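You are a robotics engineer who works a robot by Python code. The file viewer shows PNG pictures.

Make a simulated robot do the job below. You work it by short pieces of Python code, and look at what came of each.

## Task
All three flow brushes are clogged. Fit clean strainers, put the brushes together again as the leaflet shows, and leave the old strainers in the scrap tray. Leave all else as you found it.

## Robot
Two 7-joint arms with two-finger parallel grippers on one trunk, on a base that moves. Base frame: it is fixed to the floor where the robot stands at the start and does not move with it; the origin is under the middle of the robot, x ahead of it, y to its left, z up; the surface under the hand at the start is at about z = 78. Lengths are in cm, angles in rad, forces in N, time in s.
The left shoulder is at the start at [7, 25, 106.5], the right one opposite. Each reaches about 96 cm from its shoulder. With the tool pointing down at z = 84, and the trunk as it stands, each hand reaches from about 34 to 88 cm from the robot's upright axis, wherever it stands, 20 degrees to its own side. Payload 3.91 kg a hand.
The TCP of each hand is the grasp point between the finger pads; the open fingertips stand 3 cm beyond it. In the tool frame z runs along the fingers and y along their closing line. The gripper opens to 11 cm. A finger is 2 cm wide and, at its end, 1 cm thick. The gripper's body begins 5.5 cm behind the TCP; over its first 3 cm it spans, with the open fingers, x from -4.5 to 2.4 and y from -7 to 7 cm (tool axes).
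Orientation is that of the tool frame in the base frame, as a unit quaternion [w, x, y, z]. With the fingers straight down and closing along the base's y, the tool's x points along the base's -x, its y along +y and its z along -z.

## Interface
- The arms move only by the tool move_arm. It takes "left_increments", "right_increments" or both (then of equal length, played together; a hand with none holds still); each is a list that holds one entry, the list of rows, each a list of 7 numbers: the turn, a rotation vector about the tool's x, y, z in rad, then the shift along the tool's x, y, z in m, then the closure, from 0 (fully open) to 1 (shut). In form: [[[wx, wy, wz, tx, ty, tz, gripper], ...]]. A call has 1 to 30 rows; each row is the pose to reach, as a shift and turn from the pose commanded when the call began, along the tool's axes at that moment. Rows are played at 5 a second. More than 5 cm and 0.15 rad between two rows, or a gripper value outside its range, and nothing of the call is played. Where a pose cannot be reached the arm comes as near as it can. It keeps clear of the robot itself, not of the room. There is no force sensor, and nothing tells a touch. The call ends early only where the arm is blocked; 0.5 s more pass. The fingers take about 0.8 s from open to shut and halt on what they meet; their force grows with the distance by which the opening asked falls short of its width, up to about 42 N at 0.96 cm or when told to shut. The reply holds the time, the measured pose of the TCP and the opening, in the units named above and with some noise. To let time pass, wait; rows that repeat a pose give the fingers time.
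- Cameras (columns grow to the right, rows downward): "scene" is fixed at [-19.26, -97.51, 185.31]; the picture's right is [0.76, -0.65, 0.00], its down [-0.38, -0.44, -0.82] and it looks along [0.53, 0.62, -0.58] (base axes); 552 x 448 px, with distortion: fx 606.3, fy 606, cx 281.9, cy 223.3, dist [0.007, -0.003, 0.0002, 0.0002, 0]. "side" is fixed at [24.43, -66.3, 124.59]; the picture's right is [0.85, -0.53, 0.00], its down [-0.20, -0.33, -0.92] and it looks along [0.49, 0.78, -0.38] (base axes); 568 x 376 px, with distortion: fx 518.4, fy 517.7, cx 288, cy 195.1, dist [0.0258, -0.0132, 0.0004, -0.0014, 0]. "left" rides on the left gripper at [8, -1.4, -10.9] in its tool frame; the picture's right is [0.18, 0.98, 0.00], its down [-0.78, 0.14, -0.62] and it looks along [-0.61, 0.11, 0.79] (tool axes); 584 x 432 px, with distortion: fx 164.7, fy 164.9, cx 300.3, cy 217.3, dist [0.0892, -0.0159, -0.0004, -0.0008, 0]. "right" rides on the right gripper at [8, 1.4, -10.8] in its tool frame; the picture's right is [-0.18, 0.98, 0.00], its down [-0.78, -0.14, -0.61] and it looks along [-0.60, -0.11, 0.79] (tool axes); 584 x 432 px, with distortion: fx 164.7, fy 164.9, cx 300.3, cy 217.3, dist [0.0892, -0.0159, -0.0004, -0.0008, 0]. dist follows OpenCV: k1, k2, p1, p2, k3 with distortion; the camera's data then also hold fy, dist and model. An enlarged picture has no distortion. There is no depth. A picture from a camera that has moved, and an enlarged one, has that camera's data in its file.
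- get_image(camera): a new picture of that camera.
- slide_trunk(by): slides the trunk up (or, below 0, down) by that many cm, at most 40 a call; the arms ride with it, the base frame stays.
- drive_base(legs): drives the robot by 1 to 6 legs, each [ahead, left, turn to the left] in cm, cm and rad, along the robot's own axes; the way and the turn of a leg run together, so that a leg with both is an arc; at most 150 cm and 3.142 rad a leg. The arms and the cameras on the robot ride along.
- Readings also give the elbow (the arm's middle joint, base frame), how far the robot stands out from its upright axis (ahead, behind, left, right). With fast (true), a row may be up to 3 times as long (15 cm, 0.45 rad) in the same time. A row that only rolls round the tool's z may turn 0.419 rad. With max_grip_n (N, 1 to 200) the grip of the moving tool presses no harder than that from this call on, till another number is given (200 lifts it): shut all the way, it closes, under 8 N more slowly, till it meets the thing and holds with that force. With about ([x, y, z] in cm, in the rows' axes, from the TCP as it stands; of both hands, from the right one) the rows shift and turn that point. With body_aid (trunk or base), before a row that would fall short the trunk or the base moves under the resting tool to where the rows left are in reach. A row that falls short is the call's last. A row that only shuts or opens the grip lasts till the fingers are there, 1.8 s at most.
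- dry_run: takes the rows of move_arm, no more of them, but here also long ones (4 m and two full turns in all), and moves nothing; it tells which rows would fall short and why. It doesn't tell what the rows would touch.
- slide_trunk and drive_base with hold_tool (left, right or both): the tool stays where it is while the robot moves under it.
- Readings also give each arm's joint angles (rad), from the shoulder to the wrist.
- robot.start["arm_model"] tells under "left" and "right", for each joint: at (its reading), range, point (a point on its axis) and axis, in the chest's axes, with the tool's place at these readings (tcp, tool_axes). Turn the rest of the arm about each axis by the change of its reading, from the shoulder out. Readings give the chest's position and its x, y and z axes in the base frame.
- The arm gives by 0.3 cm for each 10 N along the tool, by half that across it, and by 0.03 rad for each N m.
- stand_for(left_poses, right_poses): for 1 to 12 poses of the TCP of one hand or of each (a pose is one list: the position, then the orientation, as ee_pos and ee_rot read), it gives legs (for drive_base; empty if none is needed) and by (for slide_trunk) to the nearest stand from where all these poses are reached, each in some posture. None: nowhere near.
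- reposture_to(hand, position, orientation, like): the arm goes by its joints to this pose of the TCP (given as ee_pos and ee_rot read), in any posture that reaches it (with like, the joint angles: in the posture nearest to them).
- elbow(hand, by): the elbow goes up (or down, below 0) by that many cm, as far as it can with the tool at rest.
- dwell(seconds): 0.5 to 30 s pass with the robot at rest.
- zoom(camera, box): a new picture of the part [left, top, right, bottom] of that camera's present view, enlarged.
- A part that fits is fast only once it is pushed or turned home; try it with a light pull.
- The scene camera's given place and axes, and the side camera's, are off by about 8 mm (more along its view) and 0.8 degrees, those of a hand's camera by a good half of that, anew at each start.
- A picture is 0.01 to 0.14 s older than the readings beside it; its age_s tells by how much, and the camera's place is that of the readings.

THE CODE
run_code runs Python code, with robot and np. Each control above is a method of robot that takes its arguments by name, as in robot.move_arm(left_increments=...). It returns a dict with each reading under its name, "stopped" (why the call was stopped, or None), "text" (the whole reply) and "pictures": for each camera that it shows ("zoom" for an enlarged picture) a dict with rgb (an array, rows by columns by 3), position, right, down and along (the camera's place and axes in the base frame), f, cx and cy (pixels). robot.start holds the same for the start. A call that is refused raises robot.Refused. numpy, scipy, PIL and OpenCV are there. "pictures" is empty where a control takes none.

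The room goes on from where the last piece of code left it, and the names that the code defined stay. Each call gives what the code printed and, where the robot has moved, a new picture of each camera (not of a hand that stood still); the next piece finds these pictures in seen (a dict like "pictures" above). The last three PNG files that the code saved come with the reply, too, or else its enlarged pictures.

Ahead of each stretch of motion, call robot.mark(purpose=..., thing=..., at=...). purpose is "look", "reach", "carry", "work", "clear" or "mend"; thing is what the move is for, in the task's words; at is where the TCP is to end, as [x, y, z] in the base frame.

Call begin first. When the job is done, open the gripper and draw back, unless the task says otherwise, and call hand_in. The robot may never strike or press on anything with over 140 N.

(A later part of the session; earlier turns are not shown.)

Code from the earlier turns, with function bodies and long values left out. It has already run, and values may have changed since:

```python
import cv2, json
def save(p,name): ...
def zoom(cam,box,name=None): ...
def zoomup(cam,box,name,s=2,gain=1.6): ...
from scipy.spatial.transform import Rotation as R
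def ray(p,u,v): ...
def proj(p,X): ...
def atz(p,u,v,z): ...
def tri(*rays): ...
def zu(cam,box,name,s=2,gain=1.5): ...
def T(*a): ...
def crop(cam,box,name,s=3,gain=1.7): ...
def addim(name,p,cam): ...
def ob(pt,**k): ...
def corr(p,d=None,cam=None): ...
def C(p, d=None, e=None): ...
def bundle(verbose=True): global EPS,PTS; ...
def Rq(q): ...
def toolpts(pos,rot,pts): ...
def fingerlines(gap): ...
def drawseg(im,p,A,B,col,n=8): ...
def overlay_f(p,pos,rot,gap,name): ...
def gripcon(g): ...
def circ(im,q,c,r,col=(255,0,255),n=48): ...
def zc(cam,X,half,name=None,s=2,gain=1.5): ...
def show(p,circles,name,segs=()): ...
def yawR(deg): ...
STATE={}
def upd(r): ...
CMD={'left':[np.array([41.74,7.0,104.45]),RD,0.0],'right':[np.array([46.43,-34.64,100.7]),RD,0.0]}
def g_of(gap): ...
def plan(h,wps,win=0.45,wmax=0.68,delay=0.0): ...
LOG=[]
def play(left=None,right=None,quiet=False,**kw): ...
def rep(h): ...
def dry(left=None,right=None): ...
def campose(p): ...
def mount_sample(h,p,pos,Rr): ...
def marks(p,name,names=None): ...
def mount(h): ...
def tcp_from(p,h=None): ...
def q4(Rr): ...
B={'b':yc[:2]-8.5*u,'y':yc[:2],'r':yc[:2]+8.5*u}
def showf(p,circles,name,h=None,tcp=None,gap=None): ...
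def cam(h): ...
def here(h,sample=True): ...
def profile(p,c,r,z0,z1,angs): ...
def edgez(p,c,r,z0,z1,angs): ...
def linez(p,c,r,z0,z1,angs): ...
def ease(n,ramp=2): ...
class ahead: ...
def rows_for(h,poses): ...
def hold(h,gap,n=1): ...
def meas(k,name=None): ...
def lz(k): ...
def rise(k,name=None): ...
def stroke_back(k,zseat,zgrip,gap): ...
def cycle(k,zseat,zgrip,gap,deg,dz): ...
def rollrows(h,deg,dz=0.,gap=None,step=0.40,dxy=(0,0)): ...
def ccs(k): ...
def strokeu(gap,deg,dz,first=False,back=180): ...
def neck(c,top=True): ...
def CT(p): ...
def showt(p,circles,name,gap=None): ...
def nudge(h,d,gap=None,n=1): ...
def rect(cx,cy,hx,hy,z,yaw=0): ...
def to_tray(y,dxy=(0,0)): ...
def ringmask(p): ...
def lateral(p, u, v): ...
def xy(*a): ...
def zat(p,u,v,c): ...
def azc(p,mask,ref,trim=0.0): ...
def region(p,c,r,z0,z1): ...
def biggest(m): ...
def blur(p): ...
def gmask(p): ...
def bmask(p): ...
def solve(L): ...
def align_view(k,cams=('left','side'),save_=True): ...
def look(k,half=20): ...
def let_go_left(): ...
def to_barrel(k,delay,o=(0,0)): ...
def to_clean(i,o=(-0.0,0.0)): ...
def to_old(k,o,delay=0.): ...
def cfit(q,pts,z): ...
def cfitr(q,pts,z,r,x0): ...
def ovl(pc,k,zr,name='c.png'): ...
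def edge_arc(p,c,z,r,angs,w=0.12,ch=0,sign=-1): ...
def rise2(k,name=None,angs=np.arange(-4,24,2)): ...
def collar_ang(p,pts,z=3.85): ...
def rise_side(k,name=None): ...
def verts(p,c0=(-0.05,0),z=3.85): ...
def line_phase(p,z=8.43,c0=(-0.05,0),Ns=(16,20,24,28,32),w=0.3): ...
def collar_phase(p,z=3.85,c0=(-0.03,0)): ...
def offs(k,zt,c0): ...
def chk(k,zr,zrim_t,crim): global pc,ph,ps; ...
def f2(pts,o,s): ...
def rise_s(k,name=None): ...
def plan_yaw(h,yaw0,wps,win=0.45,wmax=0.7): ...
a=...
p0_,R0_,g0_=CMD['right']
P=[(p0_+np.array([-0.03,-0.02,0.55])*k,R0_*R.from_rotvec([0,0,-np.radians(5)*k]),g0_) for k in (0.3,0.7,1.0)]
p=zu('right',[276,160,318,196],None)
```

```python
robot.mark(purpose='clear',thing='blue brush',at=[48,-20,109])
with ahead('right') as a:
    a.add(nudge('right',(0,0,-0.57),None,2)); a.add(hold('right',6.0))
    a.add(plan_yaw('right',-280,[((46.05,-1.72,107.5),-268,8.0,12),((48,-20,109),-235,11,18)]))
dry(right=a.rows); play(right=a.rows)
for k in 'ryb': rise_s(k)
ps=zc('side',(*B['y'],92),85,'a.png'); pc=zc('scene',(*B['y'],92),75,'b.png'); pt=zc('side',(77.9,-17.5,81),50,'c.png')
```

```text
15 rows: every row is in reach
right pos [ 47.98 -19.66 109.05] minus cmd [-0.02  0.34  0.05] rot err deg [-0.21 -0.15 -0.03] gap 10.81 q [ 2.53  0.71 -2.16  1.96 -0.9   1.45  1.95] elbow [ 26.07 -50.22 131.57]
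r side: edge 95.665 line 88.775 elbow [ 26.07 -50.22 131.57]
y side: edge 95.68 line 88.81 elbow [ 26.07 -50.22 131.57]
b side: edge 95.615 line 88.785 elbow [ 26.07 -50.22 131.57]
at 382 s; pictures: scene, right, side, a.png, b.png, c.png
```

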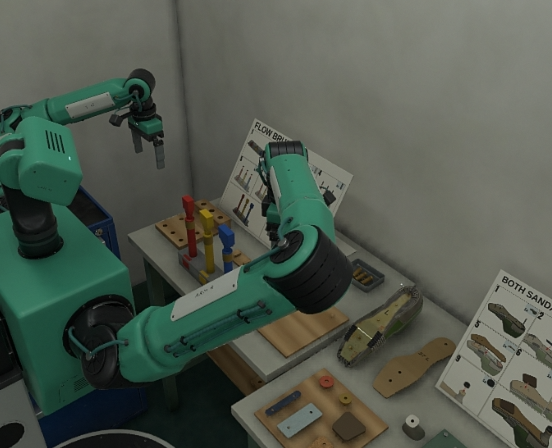

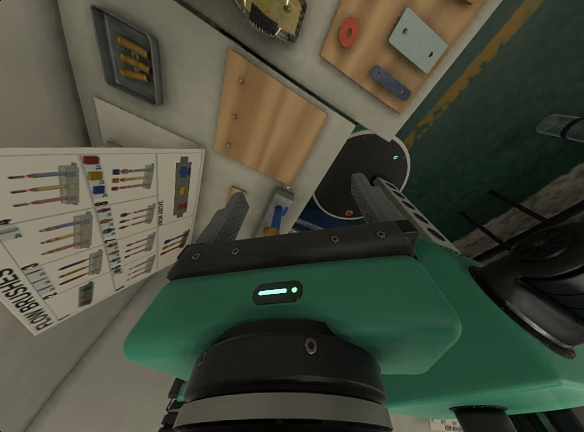

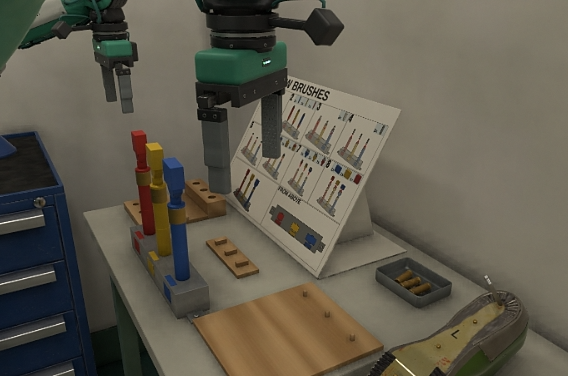

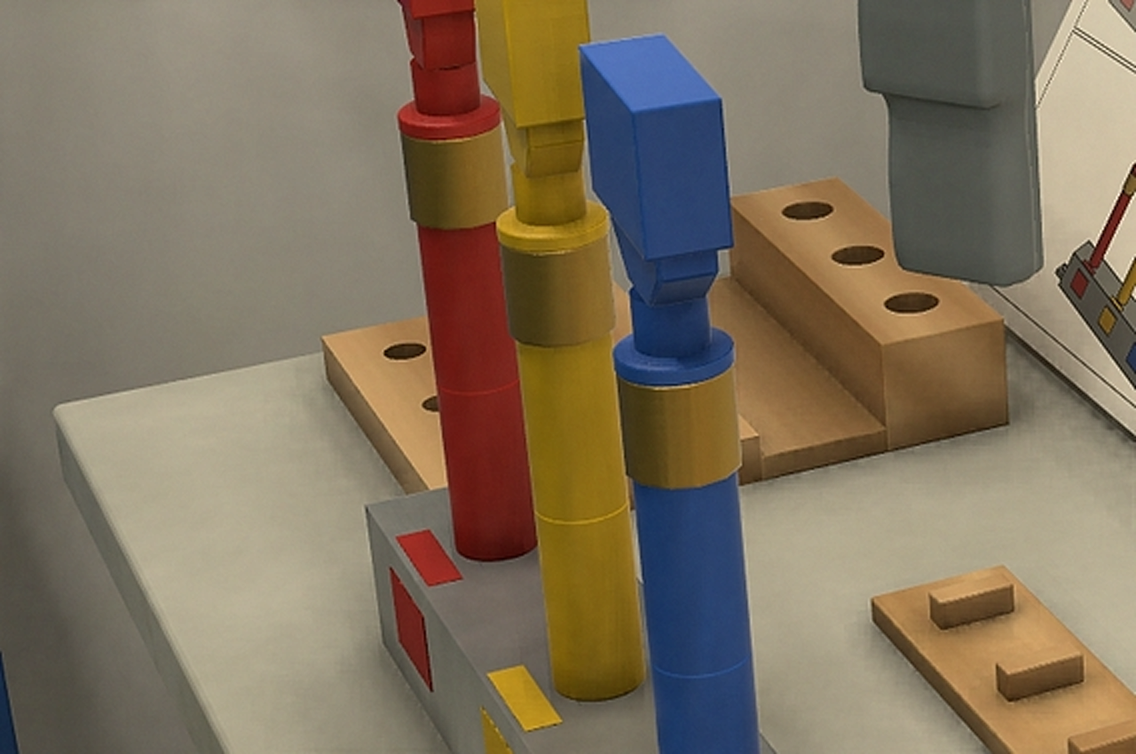

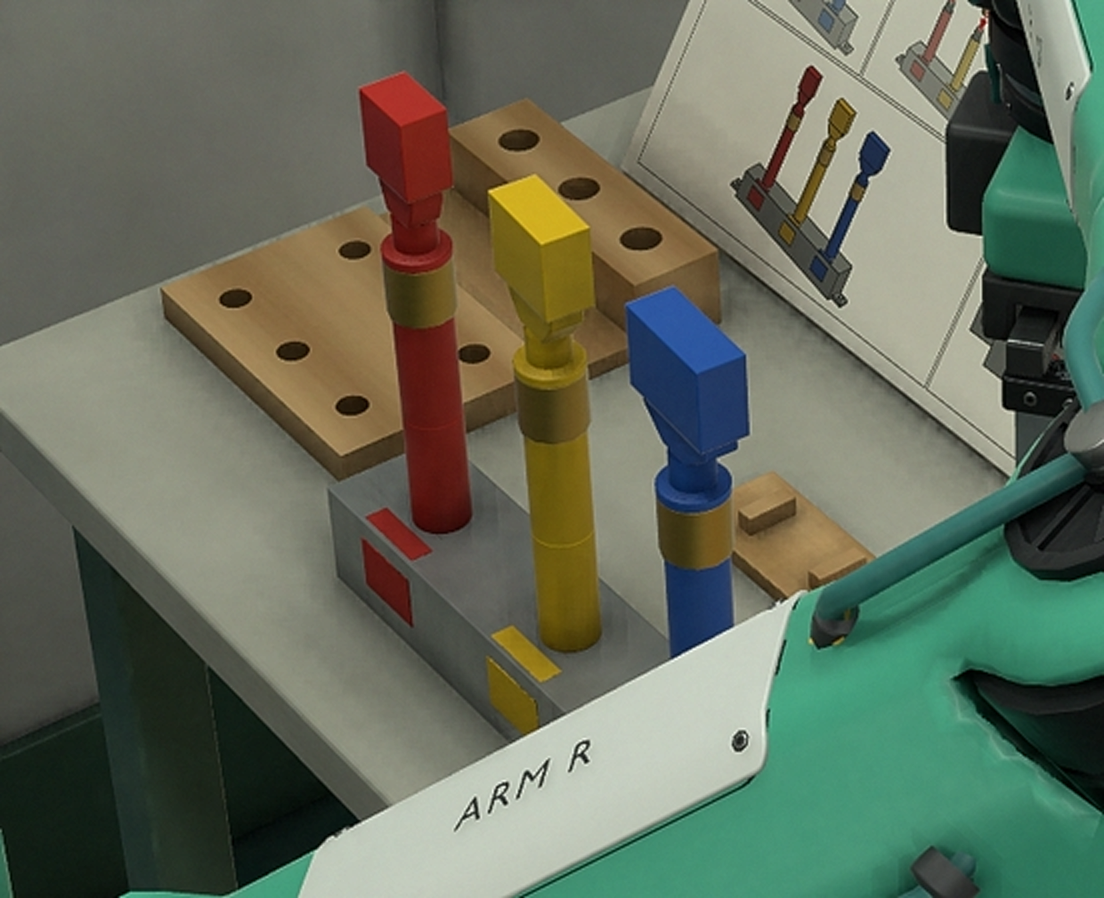

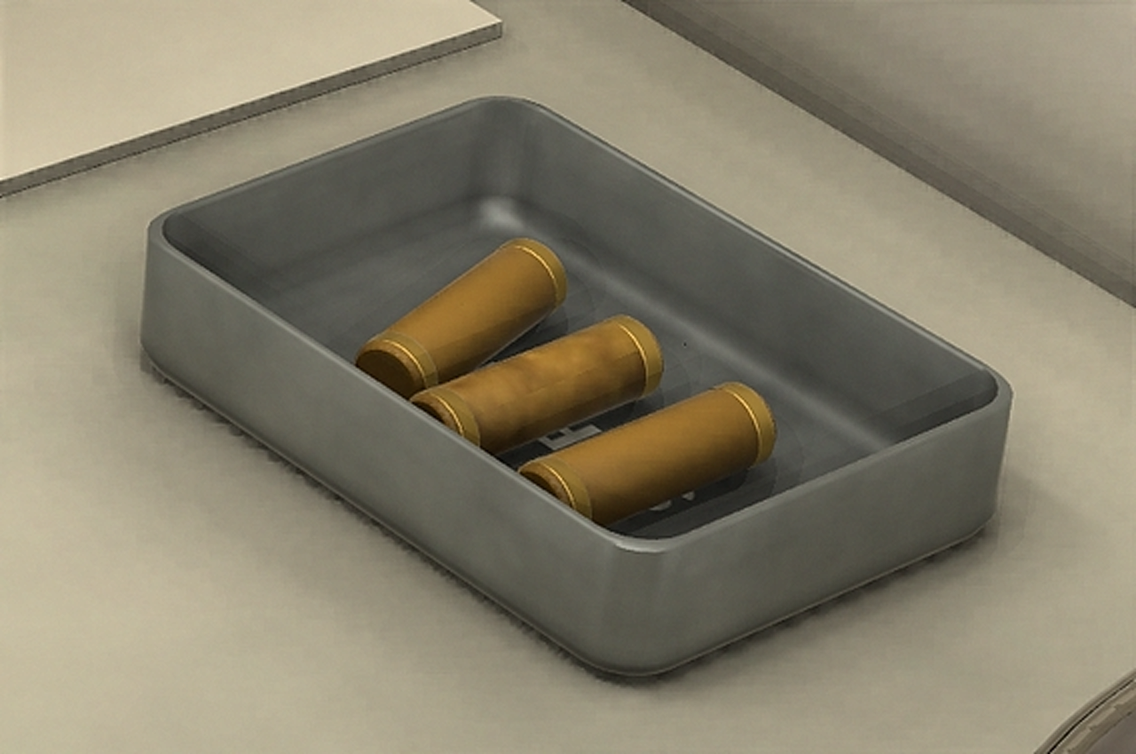

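```python
out=[]
for c in ('side','scene'):
    a=robot.start['pictures'][c]['rgb']; b=robot.get_image(camera=c)['pictures'][c]['rgb']
    im=np.clip(np.hstack([a,b]).astype(float)*1.5,0,255).astype(np.uint8)
    save(cv2.resize(im,None,fx=1.4,fy=1.4,interpolation=cv2.INTER_CUBIC),'a.png' if c=='side' else 'b.png')
p=zc('scene',(*B['y'],99.5),55); q=C(p); im=p['rgb'].copy()
for k in 'ryb': circ(im,q,(*B[k],102.11),0.3)
save(im,'c.png')
print(STATE['left']['gap'],STATE['right']['gap'])
```

```text
10.78 10.81
at 382 s; pictures: a.png, b.png, c.png
```

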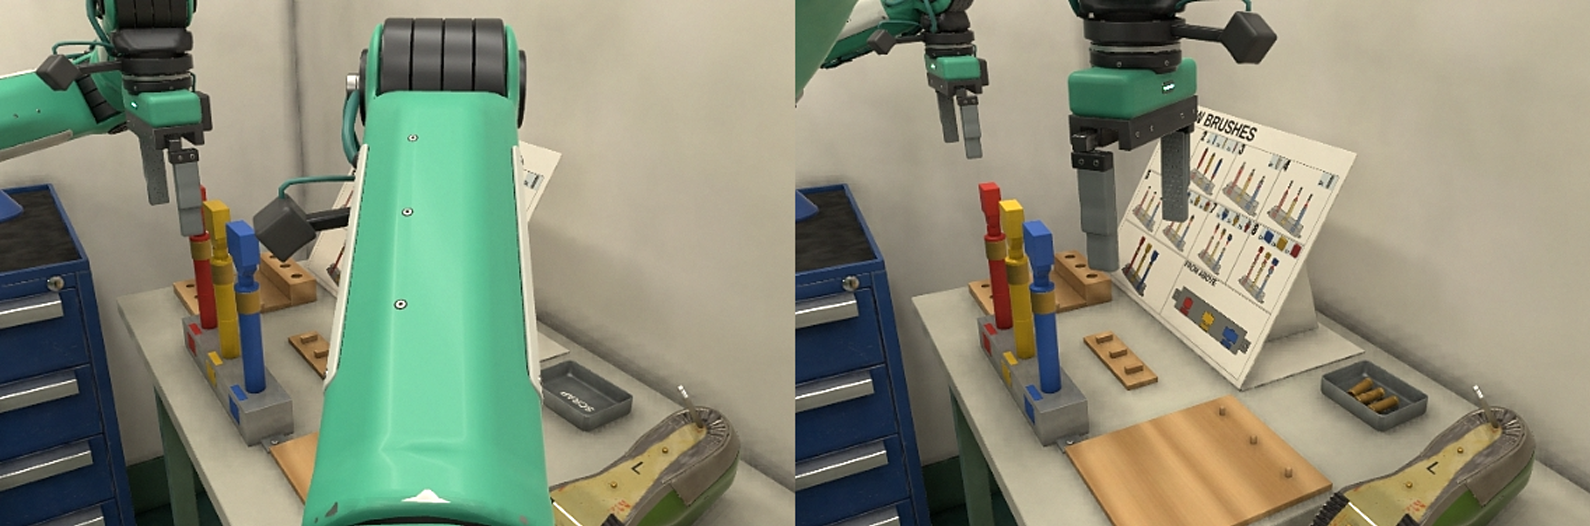

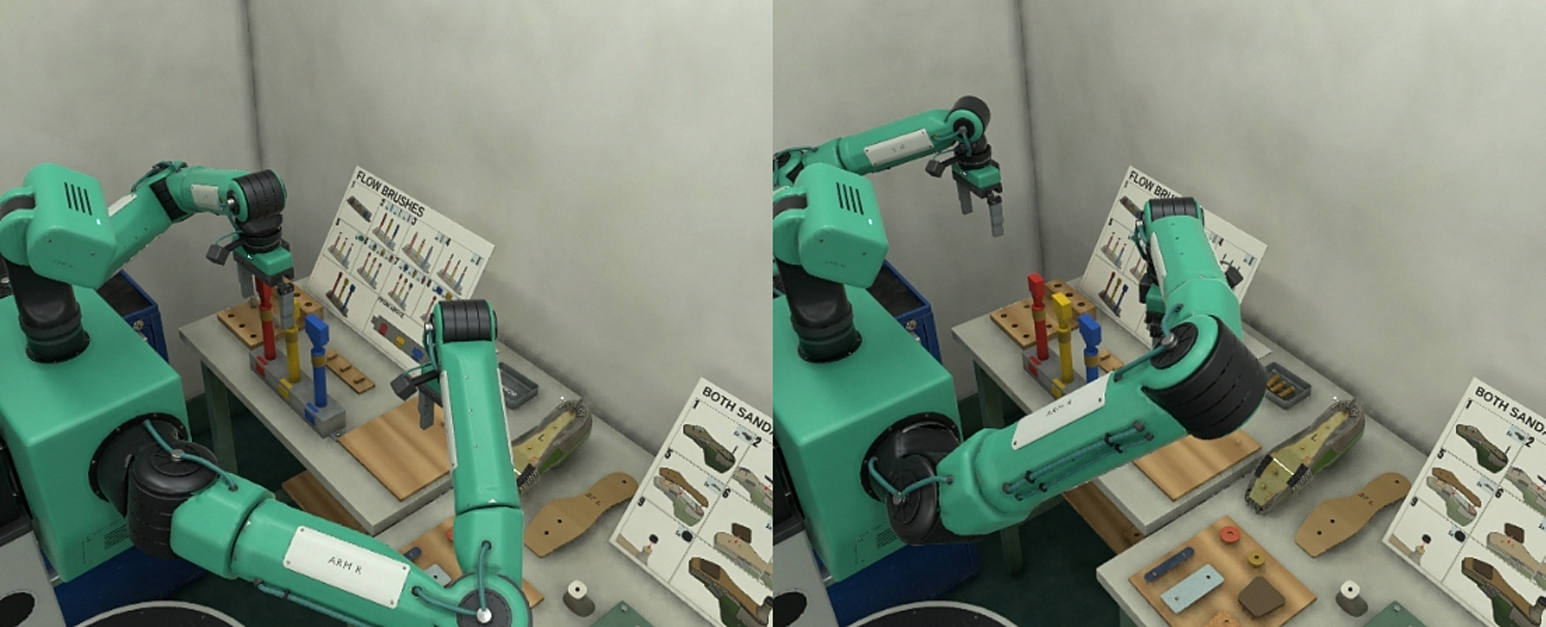

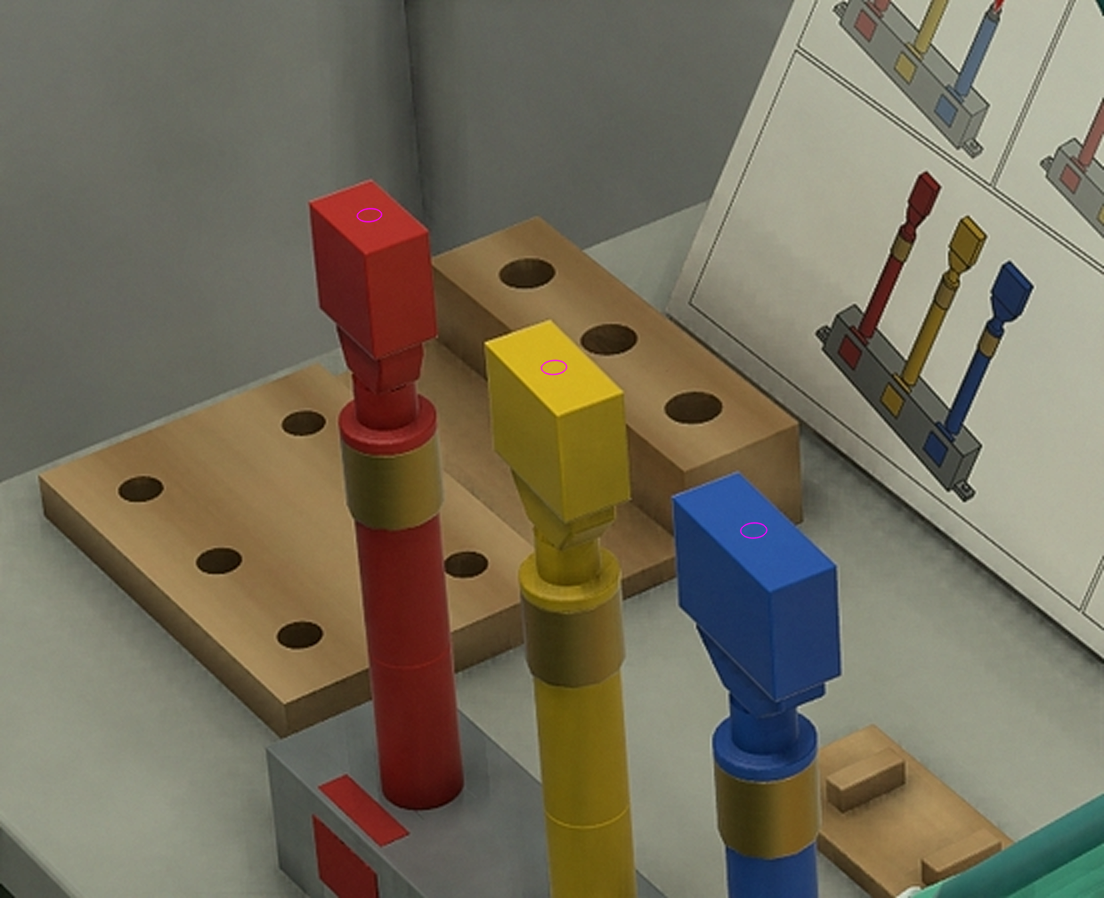

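Request:
hand_in()

```text
Handed in.
```

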